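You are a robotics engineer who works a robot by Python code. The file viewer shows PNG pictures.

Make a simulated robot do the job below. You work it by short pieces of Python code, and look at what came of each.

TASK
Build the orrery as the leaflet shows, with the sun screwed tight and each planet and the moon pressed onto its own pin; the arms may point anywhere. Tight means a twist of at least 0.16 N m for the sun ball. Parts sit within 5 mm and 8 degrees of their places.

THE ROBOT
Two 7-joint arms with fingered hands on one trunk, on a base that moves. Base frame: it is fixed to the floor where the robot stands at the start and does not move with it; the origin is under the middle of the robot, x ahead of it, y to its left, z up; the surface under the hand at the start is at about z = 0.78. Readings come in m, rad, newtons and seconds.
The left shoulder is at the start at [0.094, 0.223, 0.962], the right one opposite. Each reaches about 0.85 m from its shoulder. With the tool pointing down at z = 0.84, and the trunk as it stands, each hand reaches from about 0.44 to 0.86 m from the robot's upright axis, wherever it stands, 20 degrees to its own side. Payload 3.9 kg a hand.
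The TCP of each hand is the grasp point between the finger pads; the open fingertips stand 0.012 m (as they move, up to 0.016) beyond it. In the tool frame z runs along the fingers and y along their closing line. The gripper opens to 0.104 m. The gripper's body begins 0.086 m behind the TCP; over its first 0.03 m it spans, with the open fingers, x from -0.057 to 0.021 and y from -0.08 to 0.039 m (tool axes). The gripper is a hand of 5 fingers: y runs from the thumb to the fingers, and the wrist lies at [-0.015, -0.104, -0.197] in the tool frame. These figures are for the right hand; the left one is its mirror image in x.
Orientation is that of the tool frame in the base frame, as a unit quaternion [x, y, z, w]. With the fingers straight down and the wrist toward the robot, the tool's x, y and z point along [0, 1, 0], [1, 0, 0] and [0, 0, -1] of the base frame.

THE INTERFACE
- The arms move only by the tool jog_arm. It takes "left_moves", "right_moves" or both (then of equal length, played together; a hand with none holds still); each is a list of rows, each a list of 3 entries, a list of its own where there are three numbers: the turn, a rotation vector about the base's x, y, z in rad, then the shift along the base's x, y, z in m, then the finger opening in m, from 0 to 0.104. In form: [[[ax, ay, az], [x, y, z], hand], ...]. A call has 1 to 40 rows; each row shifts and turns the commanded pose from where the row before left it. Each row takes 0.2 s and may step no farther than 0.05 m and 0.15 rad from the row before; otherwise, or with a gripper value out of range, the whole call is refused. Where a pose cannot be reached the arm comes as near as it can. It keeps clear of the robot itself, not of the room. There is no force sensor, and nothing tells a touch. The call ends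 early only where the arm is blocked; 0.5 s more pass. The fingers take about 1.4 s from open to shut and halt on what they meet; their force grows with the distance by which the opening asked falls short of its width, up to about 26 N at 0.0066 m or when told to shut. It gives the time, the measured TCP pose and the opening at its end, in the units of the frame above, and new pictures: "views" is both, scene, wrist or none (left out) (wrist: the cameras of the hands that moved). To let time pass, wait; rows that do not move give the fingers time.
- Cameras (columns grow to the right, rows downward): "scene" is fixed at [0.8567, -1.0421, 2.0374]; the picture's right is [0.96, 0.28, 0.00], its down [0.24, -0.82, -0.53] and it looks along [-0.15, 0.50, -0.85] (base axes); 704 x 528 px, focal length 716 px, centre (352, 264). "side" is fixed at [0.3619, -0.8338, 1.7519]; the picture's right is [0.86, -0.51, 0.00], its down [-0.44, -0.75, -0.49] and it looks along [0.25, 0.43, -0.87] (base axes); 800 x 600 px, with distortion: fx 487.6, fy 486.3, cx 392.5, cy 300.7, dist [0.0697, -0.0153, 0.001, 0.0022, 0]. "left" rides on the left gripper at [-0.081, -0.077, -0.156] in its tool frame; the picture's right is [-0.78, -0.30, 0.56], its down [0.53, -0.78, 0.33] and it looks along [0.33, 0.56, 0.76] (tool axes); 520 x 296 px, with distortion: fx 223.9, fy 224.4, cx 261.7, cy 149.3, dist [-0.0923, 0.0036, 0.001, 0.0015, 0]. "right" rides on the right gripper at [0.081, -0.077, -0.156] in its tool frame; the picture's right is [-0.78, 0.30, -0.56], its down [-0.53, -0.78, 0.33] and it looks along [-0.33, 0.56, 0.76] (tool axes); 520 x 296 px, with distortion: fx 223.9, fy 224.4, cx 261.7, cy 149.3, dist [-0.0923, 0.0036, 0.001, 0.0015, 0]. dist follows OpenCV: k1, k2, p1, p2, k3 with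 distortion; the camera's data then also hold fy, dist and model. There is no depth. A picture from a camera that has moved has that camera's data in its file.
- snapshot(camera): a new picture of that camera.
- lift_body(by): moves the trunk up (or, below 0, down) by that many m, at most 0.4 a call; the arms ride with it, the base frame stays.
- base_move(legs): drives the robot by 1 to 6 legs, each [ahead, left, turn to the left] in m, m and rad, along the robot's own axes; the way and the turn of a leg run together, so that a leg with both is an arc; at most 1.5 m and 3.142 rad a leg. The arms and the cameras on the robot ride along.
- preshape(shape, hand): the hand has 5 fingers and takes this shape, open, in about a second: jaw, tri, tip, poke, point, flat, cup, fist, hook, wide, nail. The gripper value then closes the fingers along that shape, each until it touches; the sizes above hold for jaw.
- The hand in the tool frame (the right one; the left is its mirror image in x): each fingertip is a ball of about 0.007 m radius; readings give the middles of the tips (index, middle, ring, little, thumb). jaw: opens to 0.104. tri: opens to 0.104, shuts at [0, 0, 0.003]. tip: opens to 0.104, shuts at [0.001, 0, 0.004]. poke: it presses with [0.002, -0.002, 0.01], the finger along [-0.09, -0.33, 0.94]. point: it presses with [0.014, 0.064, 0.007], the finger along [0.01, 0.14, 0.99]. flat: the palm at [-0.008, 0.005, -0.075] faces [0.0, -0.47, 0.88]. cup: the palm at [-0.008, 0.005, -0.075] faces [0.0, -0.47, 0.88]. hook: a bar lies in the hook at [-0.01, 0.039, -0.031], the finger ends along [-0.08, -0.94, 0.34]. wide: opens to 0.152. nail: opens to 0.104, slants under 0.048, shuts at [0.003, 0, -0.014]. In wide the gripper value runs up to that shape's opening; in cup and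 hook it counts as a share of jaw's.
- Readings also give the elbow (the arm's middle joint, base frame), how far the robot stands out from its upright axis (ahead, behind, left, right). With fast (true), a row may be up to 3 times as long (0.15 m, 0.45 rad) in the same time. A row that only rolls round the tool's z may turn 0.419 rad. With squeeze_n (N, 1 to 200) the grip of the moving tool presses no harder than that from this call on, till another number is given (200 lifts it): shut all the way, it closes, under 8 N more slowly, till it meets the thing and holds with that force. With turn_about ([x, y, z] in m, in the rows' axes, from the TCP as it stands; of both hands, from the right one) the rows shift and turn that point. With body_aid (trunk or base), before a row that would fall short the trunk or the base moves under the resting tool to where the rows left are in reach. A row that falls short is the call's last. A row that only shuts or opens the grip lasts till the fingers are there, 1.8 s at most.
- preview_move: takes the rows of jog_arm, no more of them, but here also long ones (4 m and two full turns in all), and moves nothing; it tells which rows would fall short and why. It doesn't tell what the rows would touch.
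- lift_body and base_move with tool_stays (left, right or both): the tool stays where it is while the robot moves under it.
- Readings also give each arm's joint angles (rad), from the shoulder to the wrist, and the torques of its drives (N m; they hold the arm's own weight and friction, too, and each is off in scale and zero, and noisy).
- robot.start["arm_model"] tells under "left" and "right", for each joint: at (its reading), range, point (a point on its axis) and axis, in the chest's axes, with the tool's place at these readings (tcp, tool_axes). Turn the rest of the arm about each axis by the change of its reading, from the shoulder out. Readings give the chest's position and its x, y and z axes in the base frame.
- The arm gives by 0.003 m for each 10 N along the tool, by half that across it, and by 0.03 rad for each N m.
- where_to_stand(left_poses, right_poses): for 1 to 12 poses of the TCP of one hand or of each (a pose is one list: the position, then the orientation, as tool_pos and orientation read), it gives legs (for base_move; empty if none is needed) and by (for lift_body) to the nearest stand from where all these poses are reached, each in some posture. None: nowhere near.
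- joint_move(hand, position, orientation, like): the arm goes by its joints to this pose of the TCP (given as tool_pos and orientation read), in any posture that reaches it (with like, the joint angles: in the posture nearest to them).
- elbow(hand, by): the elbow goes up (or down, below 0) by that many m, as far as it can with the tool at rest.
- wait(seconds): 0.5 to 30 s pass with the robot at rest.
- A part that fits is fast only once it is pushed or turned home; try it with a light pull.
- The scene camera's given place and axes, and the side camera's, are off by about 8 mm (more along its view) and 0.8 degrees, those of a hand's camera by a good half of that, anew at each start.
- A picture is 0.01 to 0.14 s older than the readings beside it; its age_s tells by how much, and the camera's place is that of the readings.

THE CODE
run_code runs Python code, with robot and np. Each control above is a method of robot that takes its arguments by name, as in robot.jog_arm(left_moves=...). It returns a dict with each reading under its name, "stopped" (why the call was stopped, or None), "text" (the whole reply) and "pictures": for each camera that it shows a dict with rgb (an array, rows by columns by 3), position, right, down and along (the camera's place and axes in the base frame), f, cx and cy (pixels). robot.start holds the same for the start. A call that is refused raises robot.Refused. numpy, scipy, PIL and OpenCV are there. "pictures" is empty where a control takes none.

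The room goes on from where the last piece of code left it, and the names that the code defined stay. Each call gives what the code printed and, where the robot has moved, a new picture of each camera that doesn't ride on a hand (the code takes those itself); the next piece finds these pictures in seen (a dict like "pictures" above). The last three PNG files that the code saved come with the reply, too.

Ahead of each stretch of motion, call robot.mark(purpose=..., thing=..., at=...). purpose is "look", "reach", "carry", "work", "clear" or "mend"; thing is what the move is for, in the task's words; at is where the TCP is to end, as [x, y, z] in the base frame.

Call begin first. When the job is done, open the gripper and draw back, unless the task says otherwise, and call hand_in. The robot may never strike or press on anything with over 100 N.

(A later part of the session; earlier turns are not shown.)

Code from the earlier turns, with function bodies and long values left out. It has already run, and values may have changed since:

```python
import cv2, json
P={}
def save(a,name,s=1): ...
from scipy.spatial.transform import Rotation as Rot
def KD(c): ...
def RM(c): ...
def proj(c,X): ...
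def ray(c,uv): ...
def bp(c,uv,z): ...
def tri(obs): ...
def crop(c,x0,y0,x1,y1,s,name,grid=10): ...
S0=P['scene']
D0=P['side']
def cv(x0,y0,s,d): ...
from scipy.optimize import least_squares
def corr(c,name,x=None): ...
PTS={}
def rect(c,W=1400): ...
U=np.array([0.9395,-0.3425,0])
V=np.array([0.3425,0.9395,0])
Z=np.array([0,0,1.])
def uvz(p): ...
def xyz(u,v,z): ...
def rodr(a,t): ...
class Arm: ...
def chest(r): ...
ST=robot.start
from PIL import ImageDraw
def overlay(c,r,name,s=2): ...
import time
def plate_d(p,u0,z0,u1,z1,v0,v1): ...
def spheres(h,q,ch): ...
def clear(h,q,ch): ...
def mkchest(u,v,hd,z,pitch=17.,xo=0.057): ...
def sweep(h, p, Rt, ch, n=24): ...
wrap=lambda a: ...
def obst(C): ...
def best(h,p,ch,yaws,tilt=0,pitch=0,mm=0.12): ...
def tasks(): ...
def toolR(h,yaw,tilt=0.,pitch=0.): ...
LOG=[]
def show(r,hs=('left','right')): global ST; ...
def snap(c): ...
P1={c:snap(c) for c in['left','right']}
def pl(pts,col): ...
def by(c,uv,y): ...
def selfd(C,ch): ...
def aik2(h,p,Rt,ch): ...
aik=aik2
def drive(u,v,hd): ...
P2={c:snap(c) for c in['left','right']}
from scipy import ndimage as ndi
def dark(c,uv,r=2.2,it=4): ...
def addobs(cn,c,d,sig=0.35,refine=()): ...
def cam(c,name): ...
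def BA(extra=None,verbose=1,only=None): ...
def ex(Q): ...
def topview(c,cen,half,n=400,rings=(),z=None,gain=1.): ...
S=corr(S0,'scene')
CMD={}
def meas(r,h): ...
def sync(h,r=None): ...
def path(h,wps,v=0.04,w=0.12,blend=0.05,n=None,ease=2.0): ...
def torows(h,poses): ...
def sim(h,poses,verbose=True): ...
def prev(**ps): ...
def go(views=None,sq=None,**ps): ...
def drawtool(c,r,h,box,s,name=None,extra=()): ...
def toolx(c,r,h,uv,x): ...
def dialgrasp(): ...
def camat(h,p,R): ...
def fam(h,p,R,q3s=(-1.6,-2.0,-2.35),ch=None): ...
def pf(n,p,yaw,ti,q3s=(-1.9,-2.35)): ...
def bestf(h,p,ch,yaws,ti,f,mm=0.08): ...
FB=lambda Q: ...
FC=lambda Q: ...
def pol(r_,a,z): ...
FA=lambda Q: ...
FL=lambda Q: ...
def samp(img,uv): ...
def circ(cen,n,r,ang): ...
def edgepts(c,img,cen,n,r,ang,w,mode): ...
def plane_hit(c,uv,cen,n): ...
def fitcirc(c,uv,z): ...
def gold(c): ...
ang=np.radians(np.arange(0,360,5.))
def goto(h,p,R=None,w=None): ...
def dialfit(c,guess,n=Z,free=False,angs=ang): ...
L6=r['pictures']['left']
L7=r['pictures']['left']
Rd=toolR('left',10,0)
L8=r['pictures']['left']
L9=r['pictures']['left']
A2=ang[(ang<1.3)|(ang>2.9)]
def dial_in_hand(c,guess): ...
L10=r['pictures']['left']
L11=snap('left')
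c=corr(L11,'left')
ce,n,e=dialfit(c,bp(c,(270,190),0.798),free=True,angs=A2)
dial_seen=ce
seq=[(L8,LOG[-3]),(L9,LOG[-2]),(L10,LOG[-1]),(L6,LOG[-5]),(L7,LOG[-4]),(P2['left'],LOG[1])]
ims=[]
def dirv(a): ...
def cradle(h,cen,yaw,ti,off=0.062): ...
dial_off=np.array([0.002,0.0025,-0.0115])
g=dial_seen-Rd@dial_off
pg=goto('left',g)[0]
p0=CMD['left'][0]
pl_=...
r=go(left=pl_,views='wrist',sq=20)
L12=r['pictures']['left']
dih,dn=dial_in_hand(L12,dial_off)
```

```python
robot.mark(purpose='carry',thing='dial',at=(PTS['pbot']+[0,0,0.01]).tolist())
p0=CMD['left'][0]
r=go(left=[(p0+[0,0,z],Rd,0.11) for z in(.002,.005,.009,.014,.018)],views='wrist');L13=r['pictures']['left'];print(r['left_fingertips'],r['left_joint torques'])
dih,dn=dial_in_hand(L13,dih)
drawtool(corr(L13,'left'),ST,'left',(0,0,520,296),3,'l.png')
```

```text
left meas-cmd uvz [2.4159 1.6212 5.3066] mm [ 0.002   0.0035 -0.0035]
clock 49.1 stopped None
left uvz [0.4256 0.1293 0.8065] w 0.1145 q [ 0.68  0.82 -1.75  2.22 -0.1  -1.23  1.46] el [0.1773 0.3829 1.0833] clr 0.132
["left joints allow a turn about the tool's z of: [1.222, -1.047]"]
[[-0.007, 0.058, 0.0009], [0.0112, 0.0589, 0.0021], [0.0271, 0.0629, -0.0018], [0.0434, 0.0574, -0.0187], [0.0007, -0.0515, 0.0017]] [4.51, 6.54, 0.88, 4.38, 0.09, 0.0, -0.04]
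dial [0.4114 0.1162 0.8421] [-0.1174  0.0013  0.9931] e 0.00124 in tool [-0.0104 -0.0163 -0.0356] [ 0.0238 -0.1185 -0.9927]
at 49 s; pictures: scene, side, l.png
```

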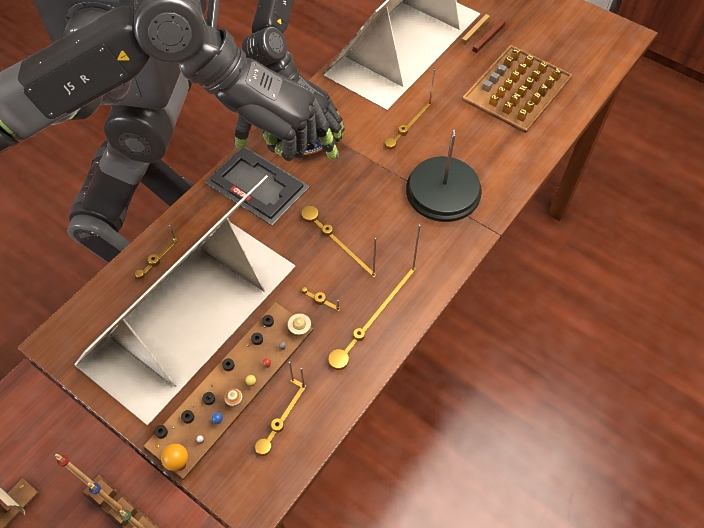

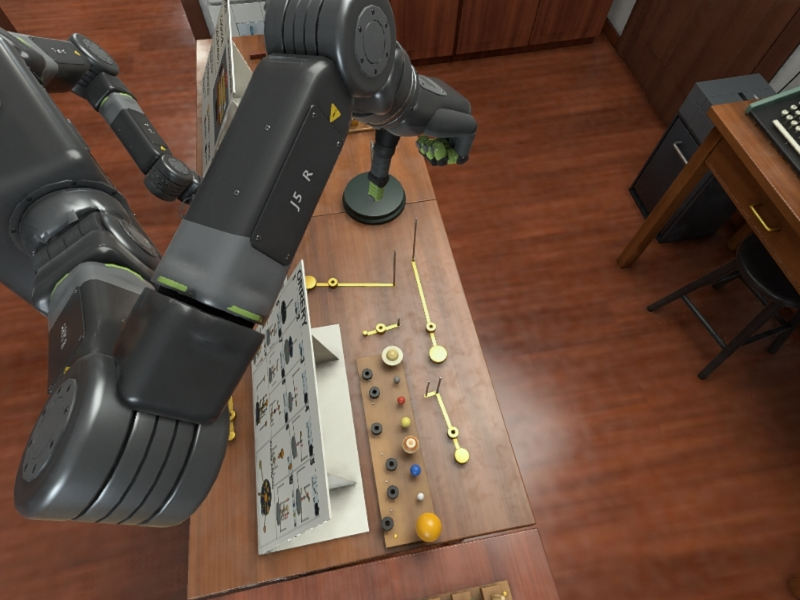

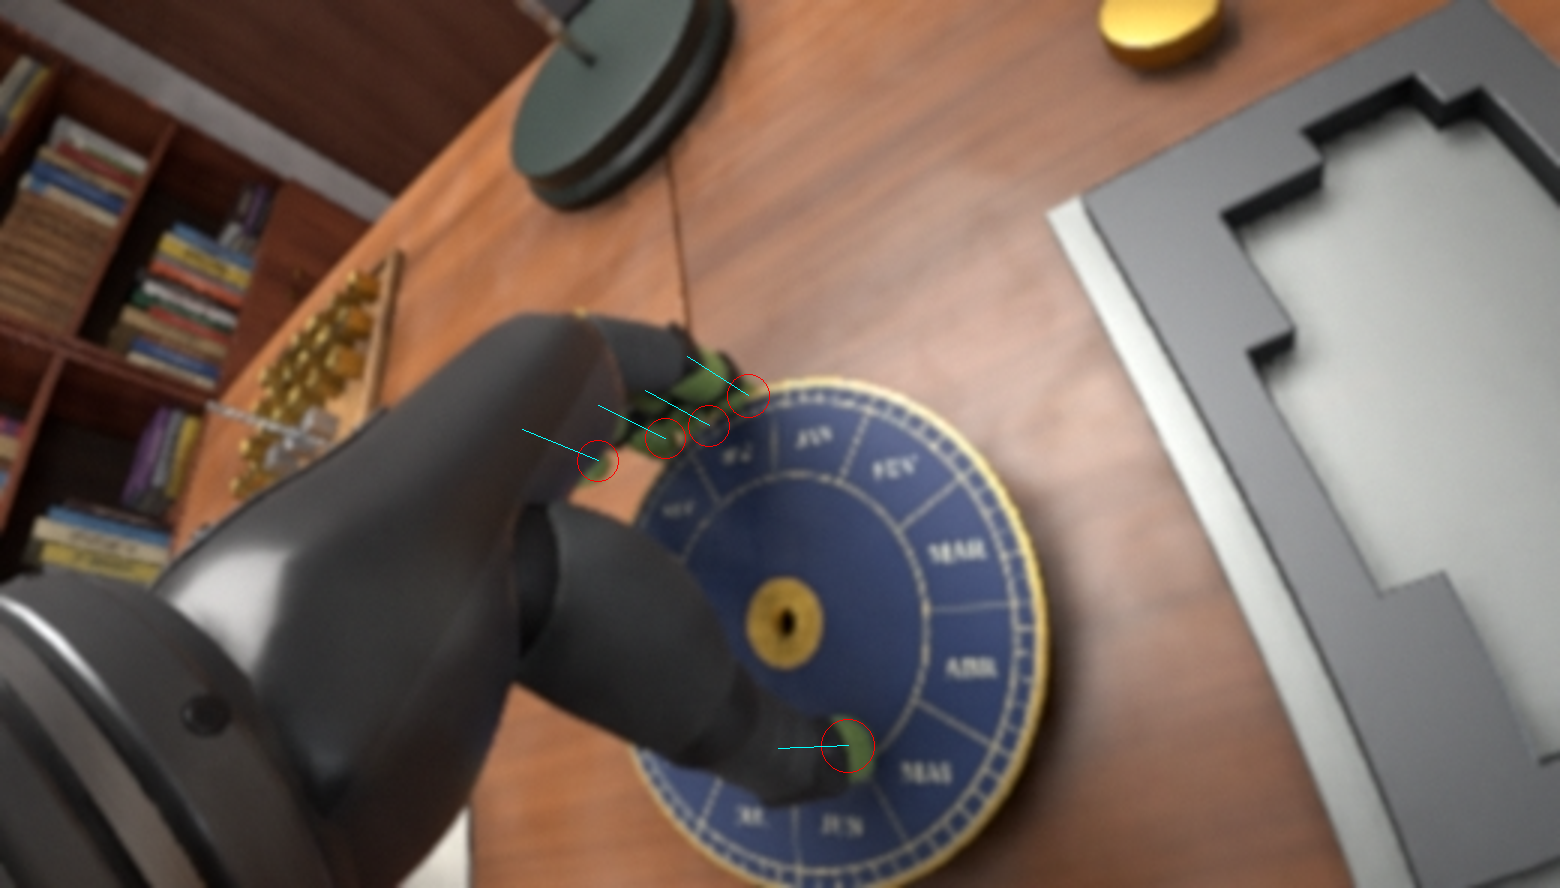

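```python
L14=snap('left');c=corr(L14,'left')
A3=ang[(ang<1.4)|(ang>3.6)]
for z0 in(0.798,0.803):
  for n0 in(Z,Z-0.15*U):
    ce,n,e=dialfit(c,bp(c,(261.5,207),z0),n=n0/np.linalg.norm(n0),free=True,angs=A3);p,R=meas(ST,'left');print(uvz(ce),uvz(n),e,R.T@(ce-p))
Sx=corr(snap('scene'),'scene');drawtool(Sx,ST,'left',(250,50,370,170),8,'b.png')
```

```text
[0.3967 0.1208 0.8257] [ 0.0199 -0.0015  0.9998] 0.001517888334972517 [-0.0034 -0.0299 -0.0191]
[0.397  0.121  0.8251] [ 0.0283 -0.0287  0.9992] 0.0014120314346009709 [-0.0032 -0.0296 -0.0185]
[0.3958 0.1198 0.8284] [ 0.0584 -0.0184  0.9981] 0.001550176626240918 [-0.0042 -0.031  -0.0218]
[0.3948 0.1176 0.8324] [0.0878 0.0418 0.9953] 0.0016966635423322114 [-0.0062 -0.0324 -0.0258]
at 52 s; pictures: b.png
```

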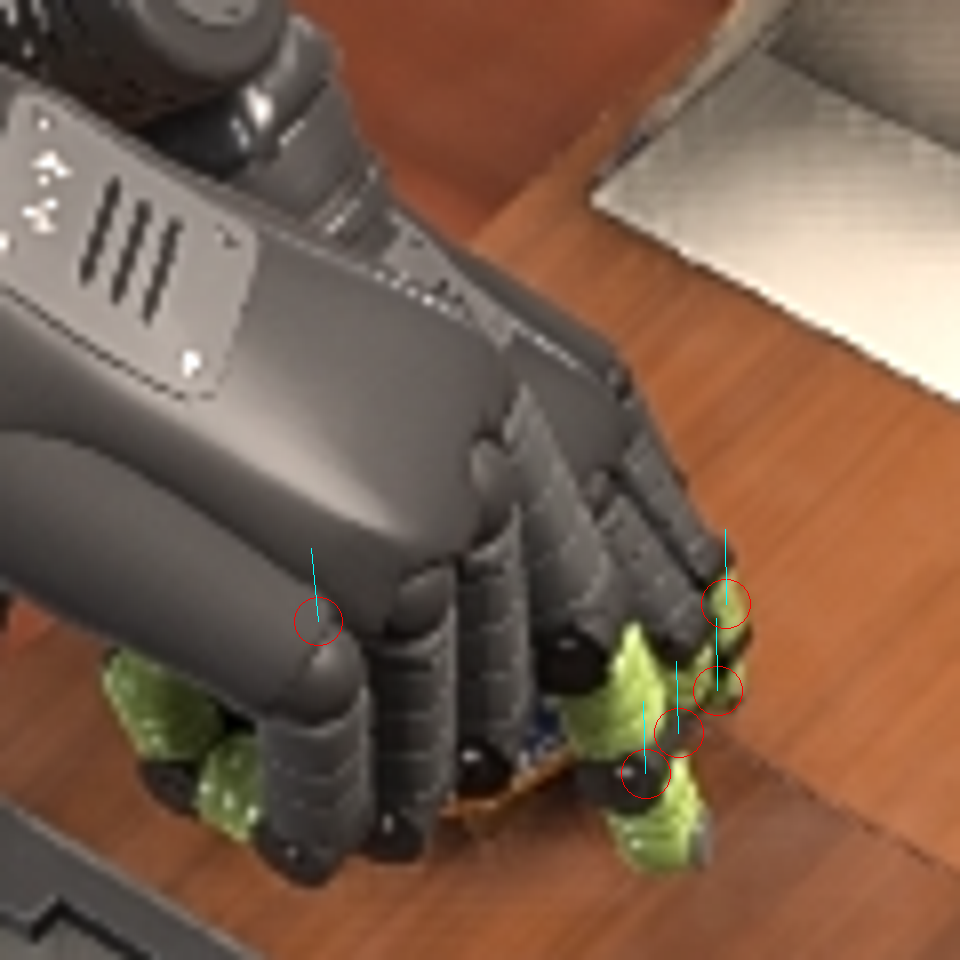

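```python
def bluemask(c):
    a=c['rgb'].astype(float);return ndi.binary_closing((a[...,2]>a[...,0]+8),iterations=2)
def dialfit(c,guess,n=Z,free=True,angs=ang,ws=(0.006,0.004,0.003,0.003)):
    cen=np.array(guess,float);n=np.array(n,float);img=gold(c);bm=bluemask(c).astype(float)
    for w in ws:
        ob=[]
        for r_,m,chk in((0.0125,-1,(0.019,)),(0.0421,'ridge',(0.036,0.048))):
            uv,st=edgepts(c,img,cen,n,r_,angs,w,m);ok=(uv[:,1]<c['rgb'].shape[0]-2)
            for rc in chk: ok&=samp(bm,proj(c,circ(cen,n,rc,angs)))>0.9
            ob.append((uv[ok],r_))
        def f(x):
            nn=n+x[3]*U+x[4]*V;nn/=np.linalg.norm(nn)
            return np.concatenate([np.linalg.norm(plane_hit(c,uv,x[:3],nn)-x[:3],axis=1)-r_ for uv,r_ in ob]+[x[3:]*(1e-3 if free else 1)])
        s=least_squares(f,np.r_[cen,0,0],loss='soft_l1',f_scale=2e-4,x_scale=1e-2);cen=s.x[:3];n=n+s.x[3]*U+s.x[4]*V;n/=np.linalg.norm(n)
    return cen,n,np.median(np.abs(s.fun))
drawtool(c,ST,'left',(120,80,400,296),5,'l.png')
for cc in(L13,L14):
    c=corr(cc,'left');ce,n,e=dialfit(c,bp(c,dark(cc,(261.5,207),5),0.799));print(uvz(ce),uvz(n),e)
```

```text
[0.4104 0.1358 0.8014] [-0.1333  0.0019  0.9911] 0.00011016679405204208
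[0.4084 0.1361 0.8087] [0.112  0.1151 0.987 ] 0.001568266704061262
at 52 s; pictures: l.png
```

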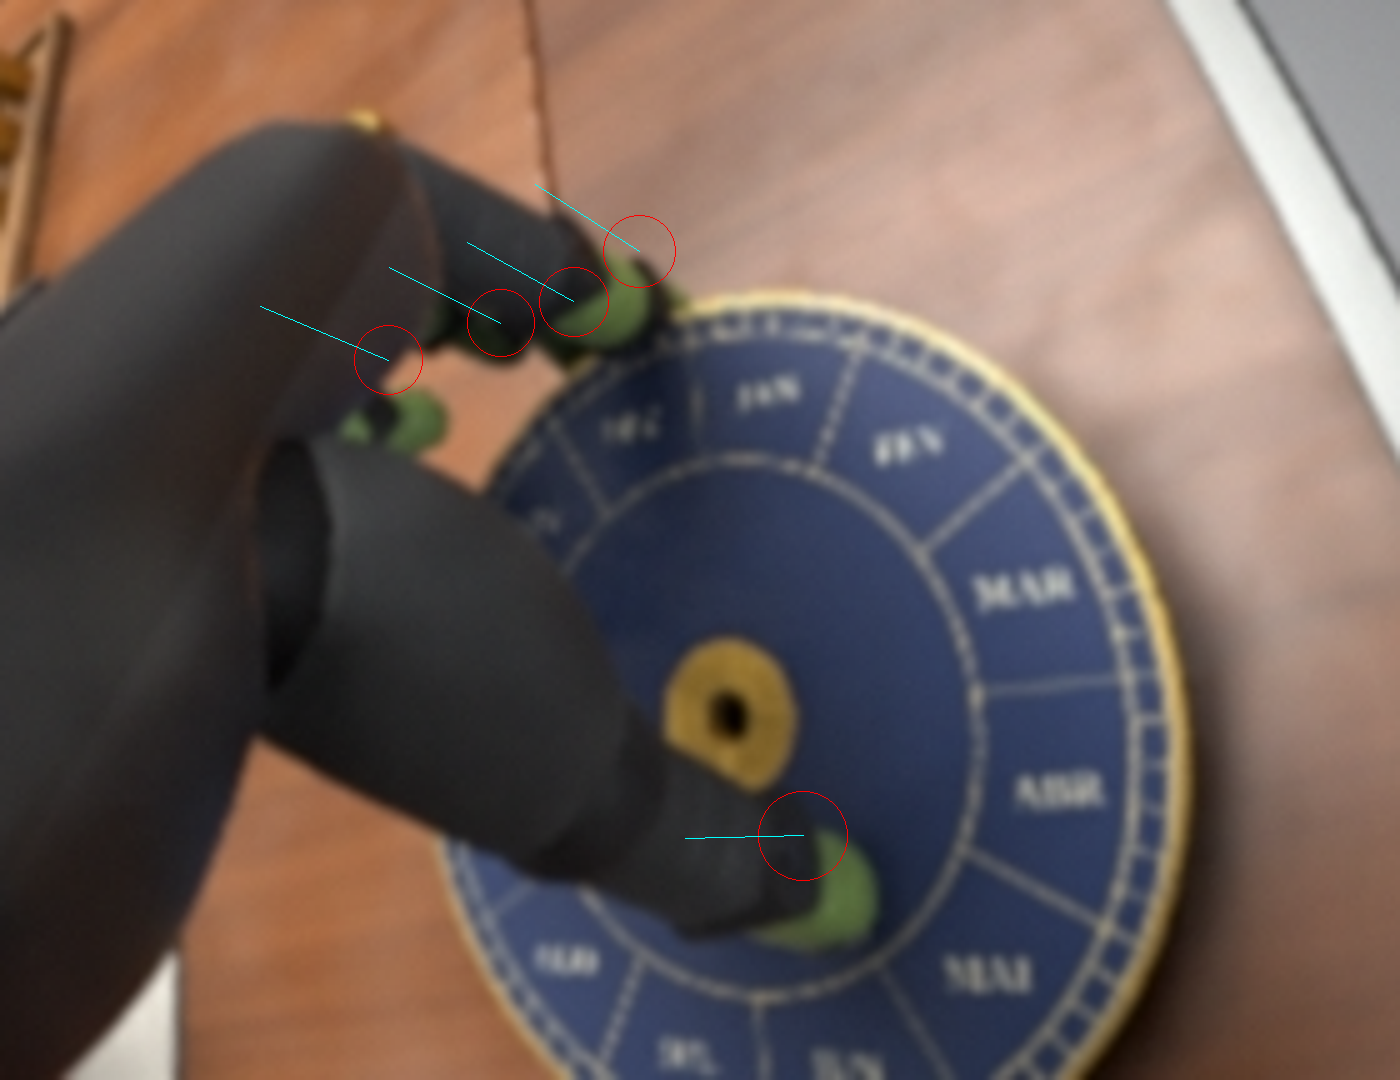

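```python
robot.mark(purpose='mend',thing='dial',at=CMD['left'][0].tolist())
p0=CMD['left'][0]
r=go(left=[(p0+[0,0,.002],Rd,0.125),(p0+[0,0,.004],Rd,0.14),(p0+[0,0,.004],Rd,0.152),(p0+[0,0,.004],Rd,0.152)],views='wrist');print(r['left_fingertips'],r['left_joint torques'])
time.sleep(1.0);L15=snap('left');c=corr(L15,'left')
def goldspot(c):
    a=c['rgb'].astype(float);bm=ndi.binary_fill_holes(bluemask(c));m=bm&(a[...,0]>a[...,2]+50);m=ndi.binary_opening(m,iterations=2)
    lab,n=ndi.label(m);k=1+np.argmax(ndi.sum(m,lab,range(1,n+1)));return np.array(ndi.center_of_mass(ndi.binary_fill_holes(lab==k)))[::-1]
uv=goldspot(L15);print(uv)
ce,n,e=dialfit(c,bp(c,uv,0.799));p,R=meas(ST,'left');print(uvz(ce),uvz(n),e,R.T@(ce-p));dial_seen=ce
drawtool(c,ST,'left',(0,0,520,296),3,'l.png')
```

```text
left meas-cmd uvz [1.1075 3.1665 0.9066] mm [ 0.0035 -0.002  -0.0019]
clock 54.0 stopped None
left uvz [0.4242 0.1308 0.8061] w 0.1515 q [ 0.68  0.82 -1.75  2.23 -0.11 -1.23  1.46] el [0.1768 0.3836 1.0837] clr 0.132
["left joints allow a turn about the tool's z of: [1.222, -1.047]"]
[[-0.0055, 0.0828, -0.0141], [0.0116, 0.0824, -0.0128], [0.0277, 0.0843, -0.0173], [0.0447, 0.0771, -0.0378], [-0.001, -0.0831, -0.0149]] [6.91, 4.68, 3.48, 6.77, -0.72, 0.15, 0.1]
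[268.3    223.3537]
[0.3963 0.1328 0.798 ] [-0.0065 -0.0007  1.    ] 0.00011826798040426734 [ 0.0067 -0.0273  0.0081]
at 55 s; pictures: scene, side, l.png
```

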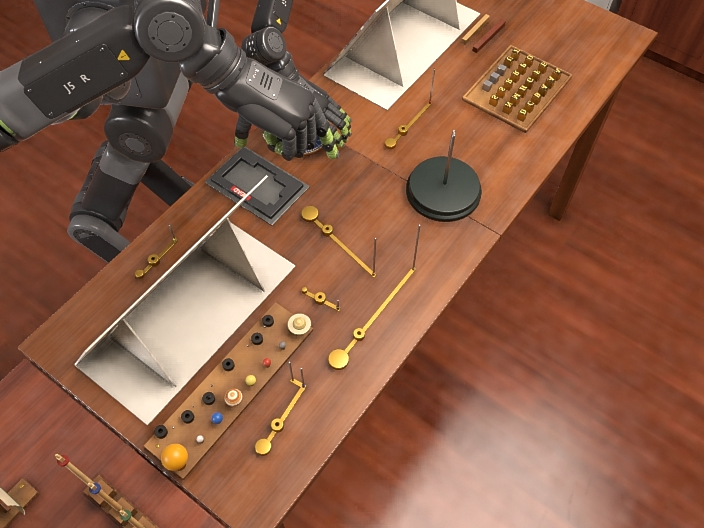

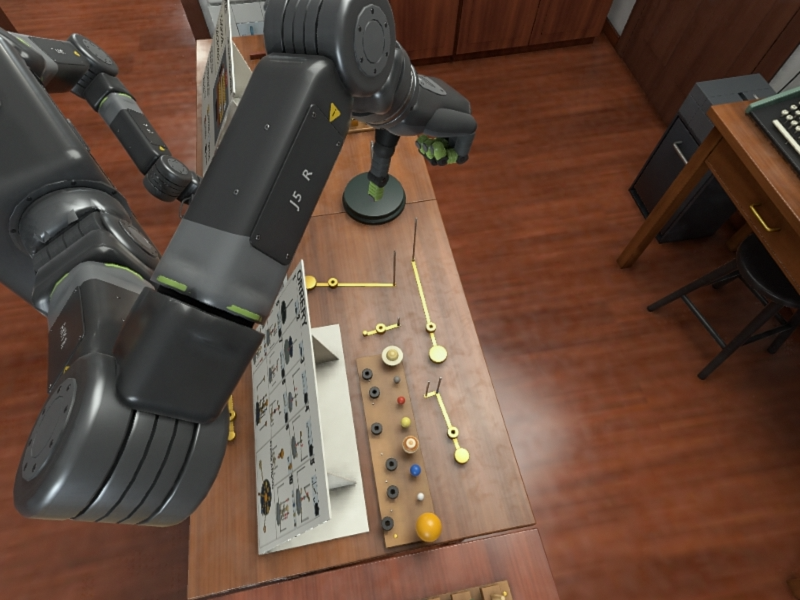

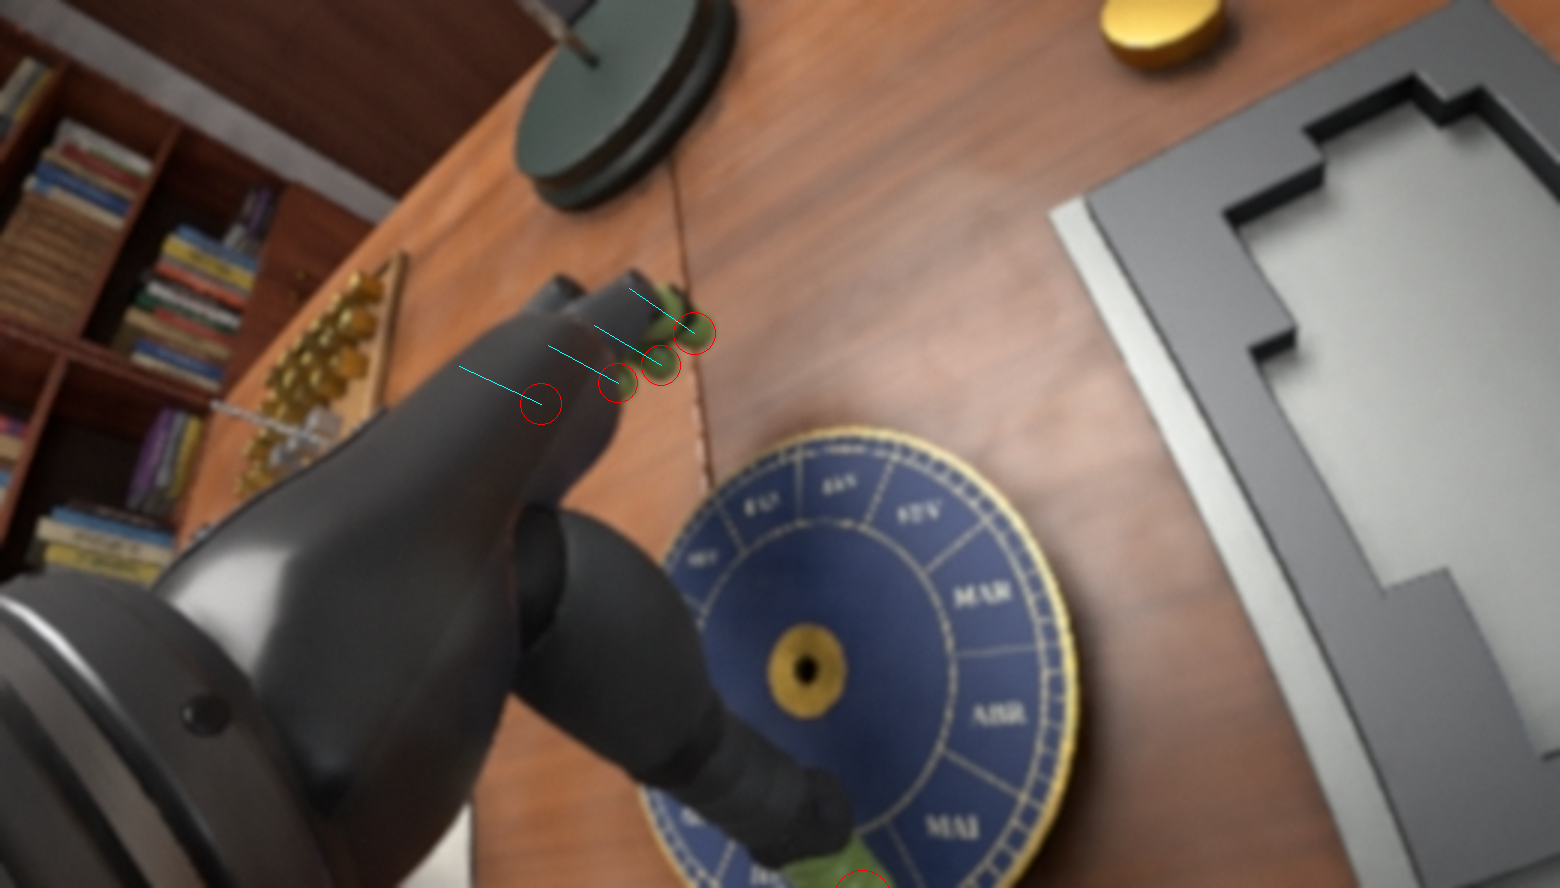

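```python
S=corr(S0,'scene');D=corr(D0,'side')
a=topview(S,xyz(0.32,0.13,0.78),0.08,500);b=topview(D,xyz(0.32,0.13,0.78),0.08,500);c_=topview(cam(P1['right'],'right'),xyz(0.32,0.13,0.78),0.08,500)
for im in(a,b,c_):
    for u in(0.29,0.30,0.31): y=int(249.5-(u-0.32)/0.08*249.5);cv2.line(im,(0,y),(40,y),(0,255,0) if u==0.3 else (0,255,255))
save(np.hstack([a,b,c_]),'a.png')
def axisR(a,el,roll):
    """flange axis heading a, el deg below horizontal; roll 0 = palm down, -180 = palm up"""
    R0=toolR('left',a,0,0);ax=R0@[0,.602,.7987];el0=np.degrees(np.arcsin(-ax[2]))
    Rp=Rot.from_rotvec(dirv(a+90)*np.radians(el-el0)).as_matrix();R1=Rp@R0;ax=R1@[0,.602,.7987]
    return Rot.from_rotvec(ax/np.linalg.norm(ax)*np.radians(-roll)).as_matrix()@R1
WL=np.array([.015,-.104,-.197])
Rup=axisR(-10,37.0,-180);print(uvz(Rup.T))
Rs=toolR('left',-12,0);tgt=xyz(0.328,0.148,0.798)
off=np.array([0.002,0.005,-0.0095])
def W(u,v,z,R,w): return (xyz(u,v,z)-R@WL,R,w)
pin=tgt-0.047*dirv(-10)-[0,0,.002]
wp=[(dial_seen-Rs@off+[0,0,.02],Rs,.152),(dial_seen-Rs@off,Rs,.152),(tgt-Rs@off,Rs,.152),(tgt-Rs@off+[0,0,.04],Rs,.152),
 W(0.17,0.23,1.02,axisR(-12,50,-60),.09),W(0.10,0.23,1.0,axisR(-12,45,-120),.05),(pin-0.06*dirv(-10)+[0,0,.03],Rup,.04),(pin-0.05*dirv(-10),Rup,.04),(pin,Rup,.04)]
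p2=path('left',wp,v=0.045,w=0.14,blend=0.01);print(len(p2));q,o=sim('left',p2);print(o.round(2).T)
prev(left=p2[:40])
Rup2=axisR(8,37,-180);pp=PTS['ptop']-0.047*dirv(8)
p3=path('left',wp+[(pin+[0,0,.04],None,None),(xyz(0.47,0.165,0.90),Rup2,None),(xyz(0.60,0.18,1.01),None,None),(pp+[0,0,.03],None,None),(pp-[0,0,.14],None,None)],v=0.045,w=0.14,blend=0.01);q,o=sim('left',p3);print(o[len(p2):].round(3).T)
```

```text
[[-0.1736 -0.9848  0.    ]
 [ 0.0003 -0.0001 -1.    ]
 [ 0.9848 -0.1736  0.0003]]
31
left n 31 min clr 0.108 @12 end 0.154 err 0.0001 margin 0.10 q [ 0.51  1.04 -2.32  1.97 -1.33 -1.06 -1.05] el [0.0886 0.395  1.1093]
[[0.13 0.13 0.13 0.12 0.12 0.12 0.12 0.12 0.11 0.11 0.11 0.11 0.11 0.11 0.11 0.12 0.12 0.13 0.13 0.13 0.14 0.14 0.15 0.16 0.16 0.17 0.17 0.18 0.18
  0.16 0.15]
 [0.   0.   0.   0.   0.   0.   0.   0.   0.   0.   0.   0.   0.   0.   0.   0.   0.   0.   0.   0.   0.   0.   0.   0.   0.   0.   0.   0.   0.
  0.   0.  ]
 [0.28 0.26 0.26 0.3  0.25 0.14 0.1  0.1  0.1  0.11 0.11 0.12 0.13 0.14 0.15 0.15 0.16 0.17 0.18 0.2  0.22 0.25 0.23 0.21 0.2  0.18 0.18 0.17 0.18
  0.23 0.25]]
every row is in reach
left fingertips at the last pose, as now bent (base frame): [[0.309, 0.066, 0.714], [0.301, 0.05, 0.714], [0.289, 0.038, 0.713], [0.264, 0.033, 0.72], [0.306, 0.061, 0.88]]
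left n 46 min clr 0.030 @45 end 0.030 err 0.0001 margin 0.10 q [ 0.91  0.42 -1.76  1.51 -0.14 -0.83 -1.54] el [0.3093 0.3308 1.0795]
[[0.146 0.138 0.135 0.123 0.109 0.096 0.083 0.071 0.059 0.061 0.059 0.041 0.033 0.03  0.03 ]
 [0.    0.    0.    0.    0.    0.    0.    0.    0.    0.    0.    0.    0.    0.    0.   ]
 [0.277 0.261 0.22  0.206 0.202 0.18  0.184 0.212 0.308 0.461 0.6   0.689 0.798 0.812 0.81 ]]
at 57 s; pictures: scene, side, a.png
```

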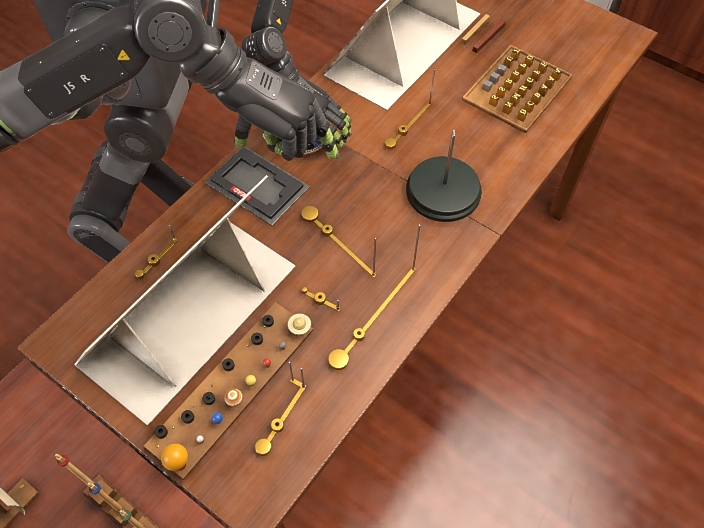

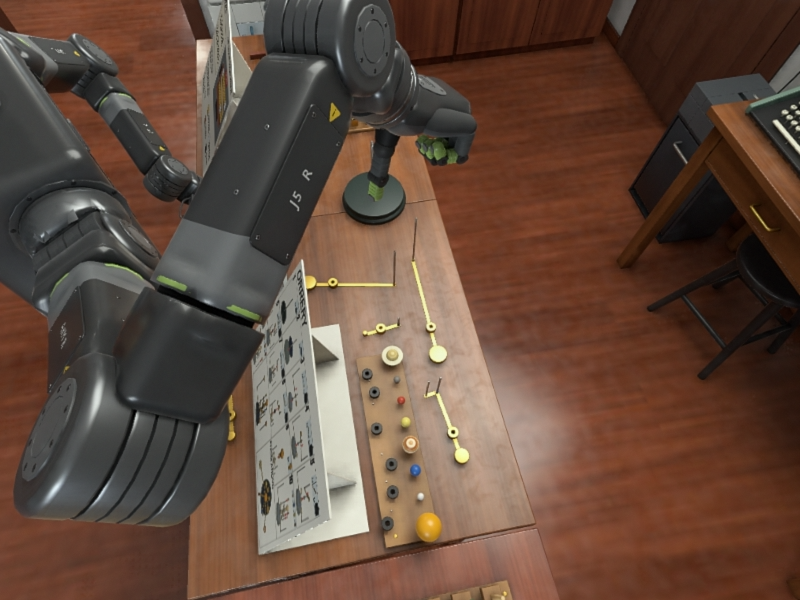

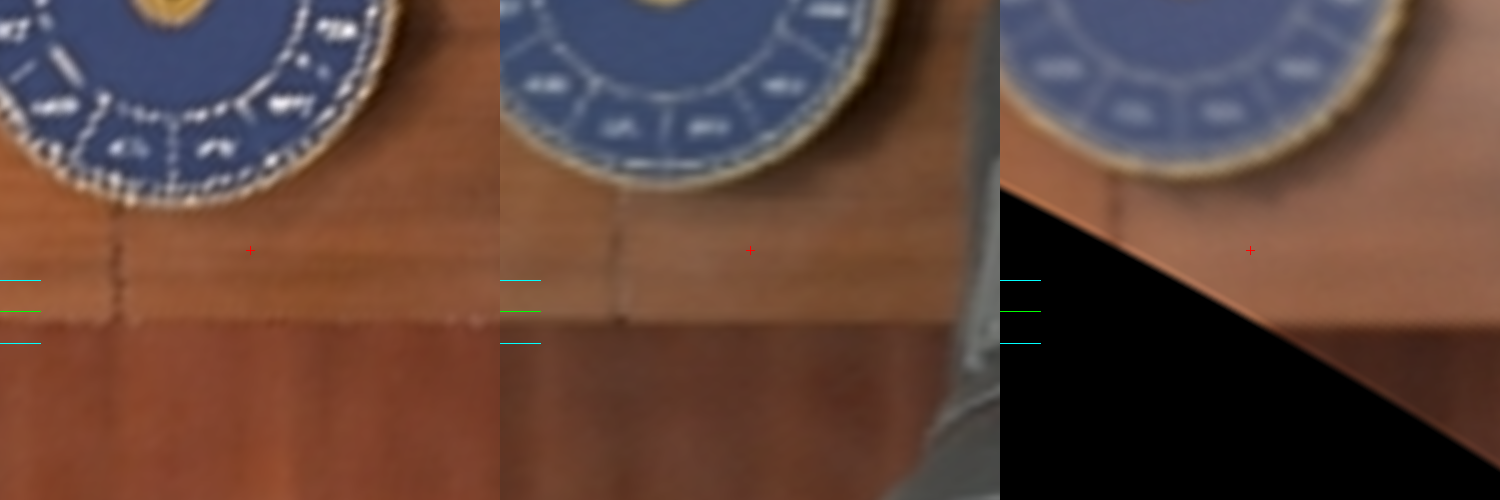

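```python
Rs=toolR('left',-5,0);off=np.array([0.002,0.002,-0.016]);tgt=xyz(0.3255,0.139,0.798)
a=goto('left',dial_seen-Rs@off)[0];b=goto('left',tgt-Rs@[0.002,0.0055,-0.016])[0]
robot.mark(purpose='mend',thing='dial',at=b.tolist())
p1=path('left',[(a+[0,0,.018],Rs,.152),(a,Rs,.152)],v=0.02,blend=0.004)
keep=list(CMD['left']);CMD['left']=list(p1[-1]);p2=path('left',[(b,Rs,.152)],v=0.014);CMD['left']=keep
print(len(p1),len(p2))
r=go(left=p1+p2,views='wrist');L16=r['pictures']['left'];c=corr(L16,'left')
ce,n,e=dialfit(c,bp(c,goldspot(L16),0.799));p,R=meas(ST,'left');print(uvz(ce),uvz(n),e,R.T@(ce-p));dial_seen=ce
drawtool(c,ST,'left',(0,0,520,296),3,'l.png')
```

```text
5 7
left meas-cmd uvz [-1.0496  2.9958  0.5066] mm [-0.0021 -0.006  -0.0006]
clock 60.4 stopped None
left uvz [0.3177 0.1373 0.7816] w 0.1514 q [ 0.56  1.08 -1.92  2.28 -0.45 -0.93  1.43] el [0.1004 0.4029 1.1203] clr 0.125
["left joints allow a turn about the tool's z of: [1.047, -0.873]"]
[0.329  0.1425 0.79  ] [-0.1614  0.0014  0.9869] 9.909313011705057e-05 [ 0.0061  0.0109 -0.0084]
at 61 s; pictures: scene, side, l.png
```

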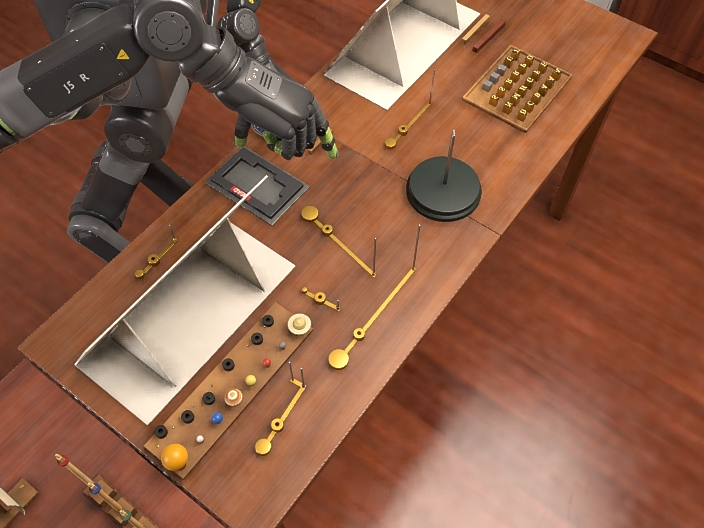

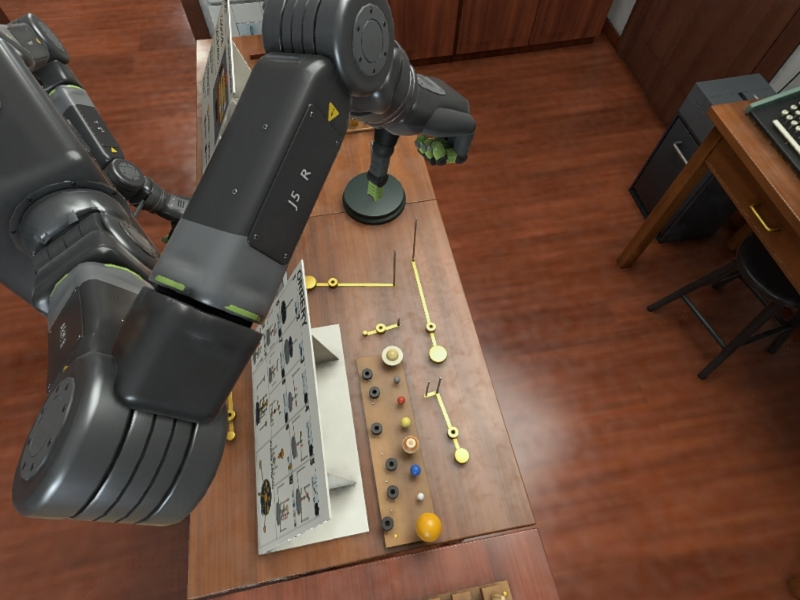

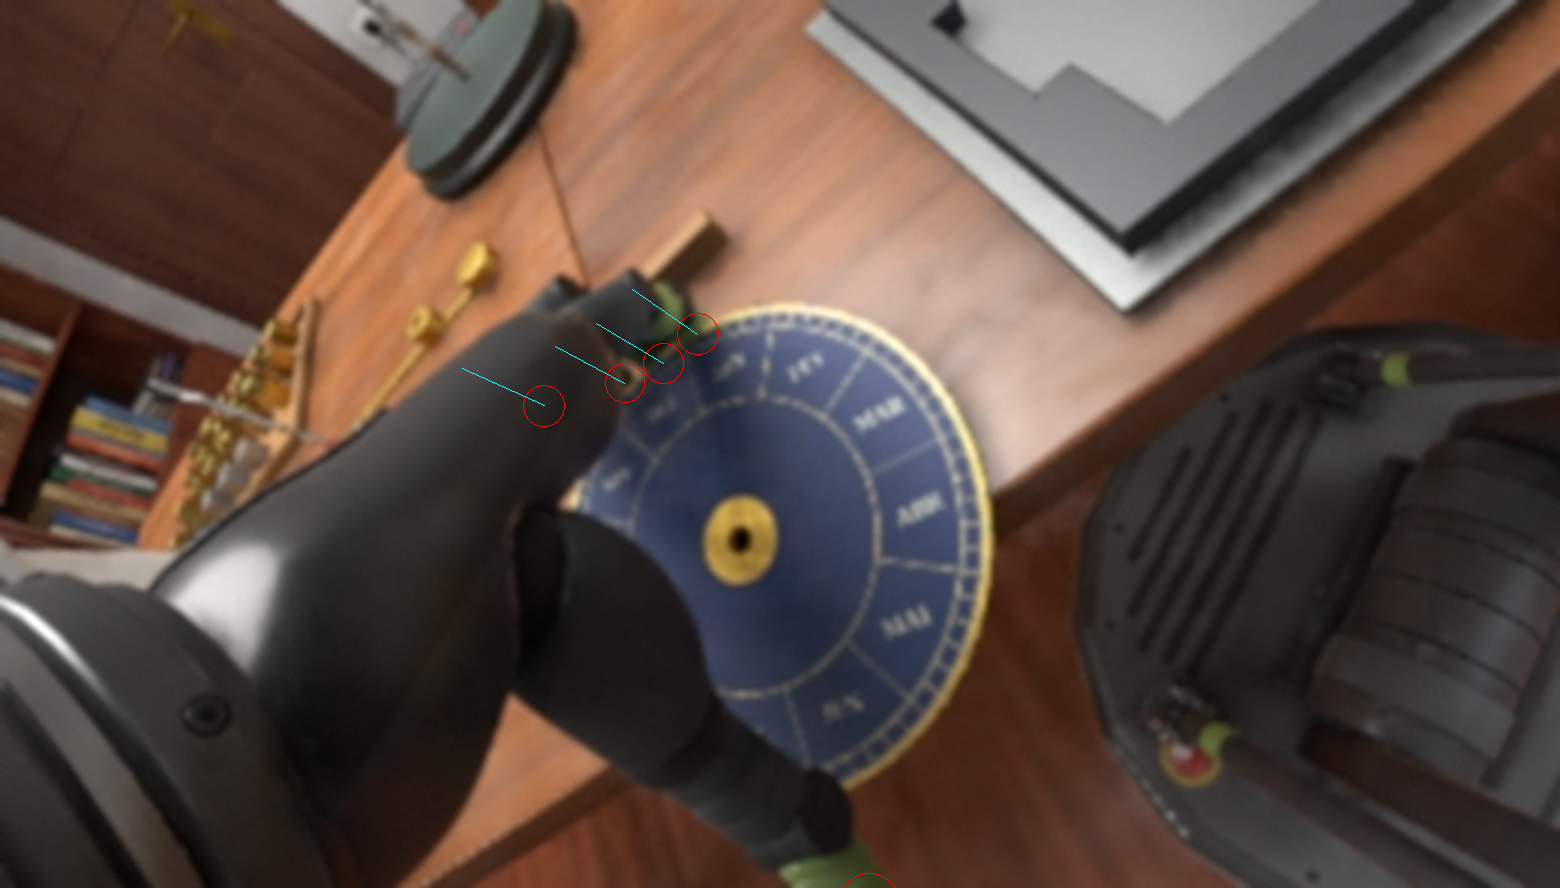

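```python
L17=snap('left');c=corr(L17,'left');ce,n,e=dialfit(c,dial_seen,n);print(uvz(ce),uvz(n),e)
for uv in((705/3,212/3),(690/3,218/3),(645/3,268/3),(727/3,236/3),(710/3,222/3)): print(uvz(bp(c,uv,0.794)),uvz(bp(c,uv,0.78)))
Sx=corr(snap('scene'),'scene');Rx=corr(snap('right'),'right')
crop(c,170,50,300,150,8,'a.png');crop(Sx,230,80,370,180,8,'b.png')
print(proj(Rx,ce))
save(np.hstack([topview(S,xyz(0.415,0.143,0.787),0.1,600,gain=1.4),topview(cam(P['right'],'right'),xyz(0.415,0.143,0.787),0.1,600,gain=1.4)]),'c.png')
```

```text
[0.3291 0.1427 0.7898] [-0.1654 -0.0015  0.9862] 0.00011111646704746458
[0.4501 0.1017 0.794 ] [0.4716 0.1056 0.78  ]
[0.4543 0.108  0.794 ] [0.4762 0.1125 0.78  ]
[0.4517 0.1337 0.794 ] [0.4734 0.1408 0.78  ]
[0.4298 0.0992 0.794 ] [0.4493 0.1028 0.78  ]
[0.4432 0.102  0.794 ] [0.464  0.1059 0.78  ]
[[-47.5199 176.4652]]
at 63 s; pictures: a.png, b.png, c.png
```

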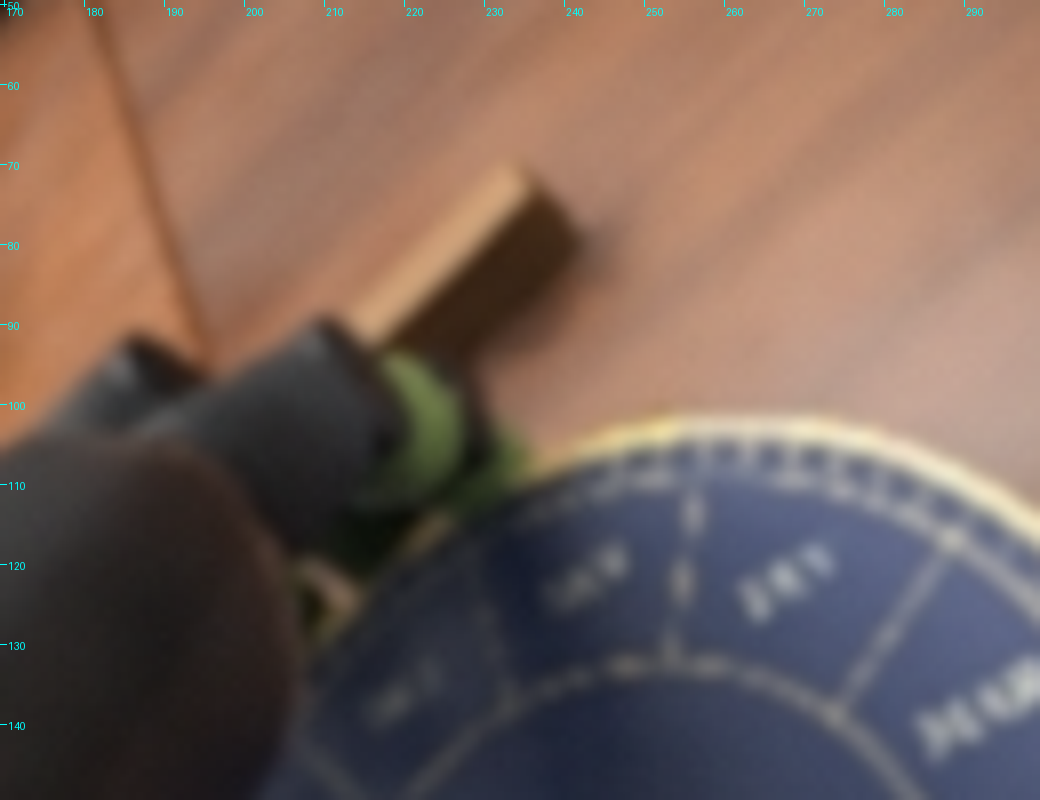

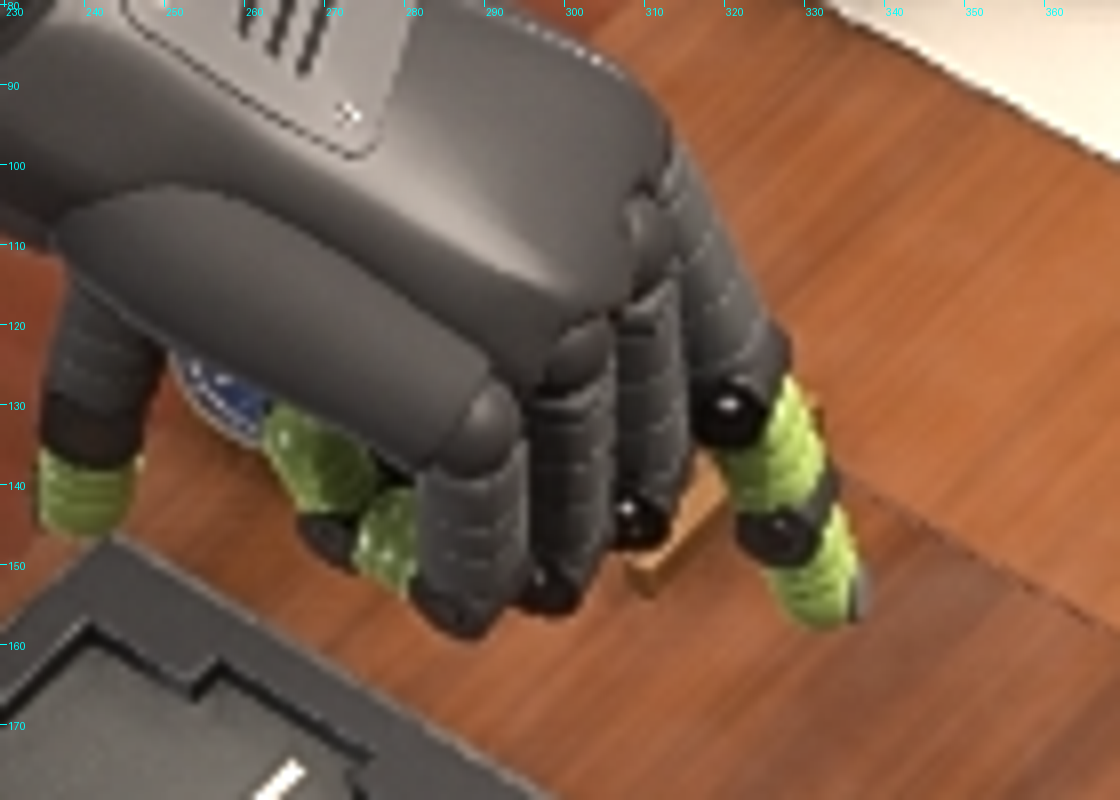

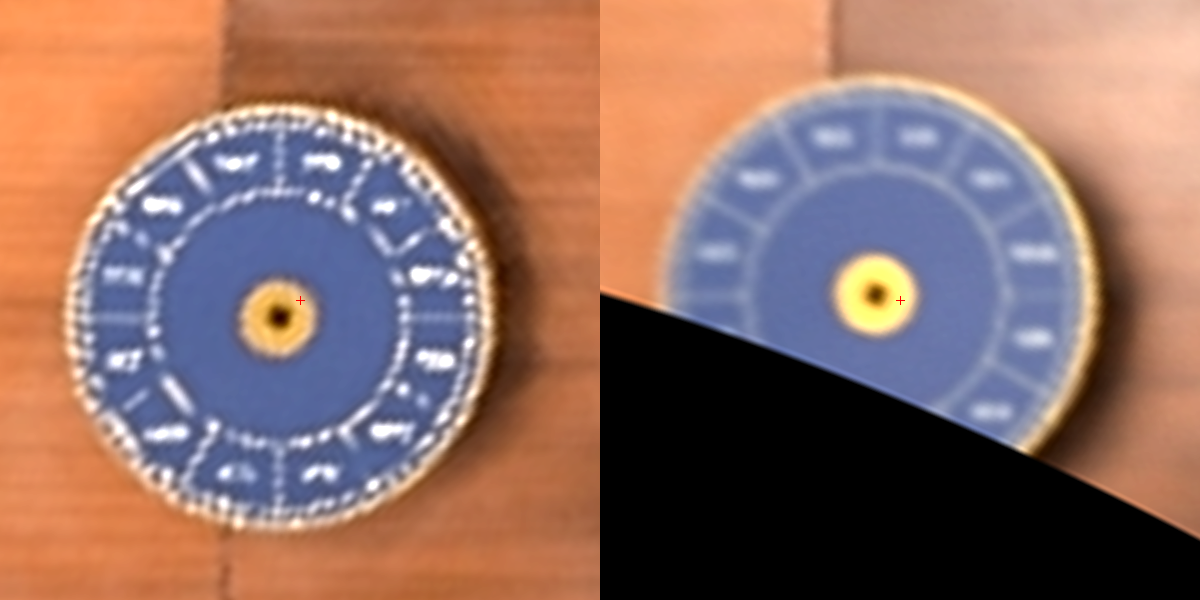

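```python
dial_seen=ce;dial_n=n
Rup=axisR(-5,29,-180);print(uvz(Rup.T))
def pinchpt(ce,n,R,r_):
    d=R[:,2]-n*(n@R[:,2]);d/=np.linalg.norm(d);return ce-r_*d-0.002*n-R@[0,0,0.004]
pin=pinchpt(dial_seen,dial_n,Rup,0.044);print(uvz(pin))
o_=CMD['left'][0]-meas(ST,'left')[0];p0=CMD['left'][0]
robot.mark(purpose='mend',thing='dial',at=pin.tolist())
wp=[(p0+xyz(.007,0,.004),Rs,.152),(p0+xyz(.007,0,.045),Rs,.152),
 W(0.17,0.225,1.03,axisR(-8,50,-55),.09),W(0.09,0.22,1.0,axisR(-8,43,-120),.055),(pin+o_-0.075*Rup[:,2]+[0,0,.04],axisR(-5,32,-175),.04),(pin+o_-0.05*Rup[:,2],Rup,.04)]
p2=path('left',wp,v=0.04,w=0.14,blend=0.02);q,o=sim('left',p2)
for p_,R_,w_ in p2:
    tips=np.array([[x,y,0] for x in(-.006,.043) for y in(-w_/2-.007,w_/2+.007)])@R_.T+p_;print(uvz(tips)[np.argmin(tips[:,2])],uvz(tips)[:,0].max().round(3),end=' | ')
pv=robot.preview_move(left_moves=torows('left',p2))['text'];print(pv[:200])
```

```text
[[-0.0872 -0.9962  0.    ]
 [ 0.139  -0.0122 -0.9902]
 [ 0.9864 -0.0863  0.1395]]
[0.2823 0.1468 0.78  ]
left n 26 min clr 0.108 @7 end 0.192 err 0.0000 margin 0.07 q [ 0.31  0.9  -2.33  1.72 -1.48 -1.36 -0.87] el [0.0836 0.3602 1.0596]
[0.2421 0.1356 0.7931] 0.412 | [0.2425 0.1405 0.8188] 0.411 | [0.2426 0.1608 0.8273] 0.405 | [0.3818 0.1337 0.8292] 0.398 | [0.3692 0.1414 0.8296] 0.39 | [0.3564 0.1505 0.8297] 0.381 | [0.3435 0.1609 0.8294] 0.372 | [0.3316 0.1706 0.8288] 0.363 | [0.3212 0.1766 0.8277] 0.355 | [0.3124 0.1816 0.8265] 0.348 | [0.3036 0.1863 0.8254] 0.34 | [0.2946 0.1908 0.8248] 0.331 | [0.2856 0.195  0.8246] 0.321 | [0.2766 0.1987 0.8246] 0.311 | [0.2685 0.2016 0.8241] 0.301 | [0.2614 0.2036 0.8229] 0.291 | [0.2552 0.2046 0.8212] 0.282 | [0.2504 0.2043 0.8184] 0.274 | [0.2457 0.201  0.8137] 0.265 | [0.2388 0.1927 0.8068] 0.255 | [0.2322 0.1842 0.8003] 0.244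 | [0.2259 0.1756 0.7943] 0.234 | [0.2199 0.1668 0.7887] 0.223 | [0.2165 0.1566 0.7788] 0.216 | [0.2266 0.154  0.7617] 0.227 | [0.2383 0.1538 0.7458] 0.238 | every row is in reach
left fingertips at the last pose, as now bent (base frame): [[0.27, 0.069, 0.689], [0.264, 0.053, 0.688], [0.254, 0.04, 0.688], [0.228, 0.032, 0.692], [0.246, 0.074, 0.854]]
at 63 s; pictures: scene, side
```

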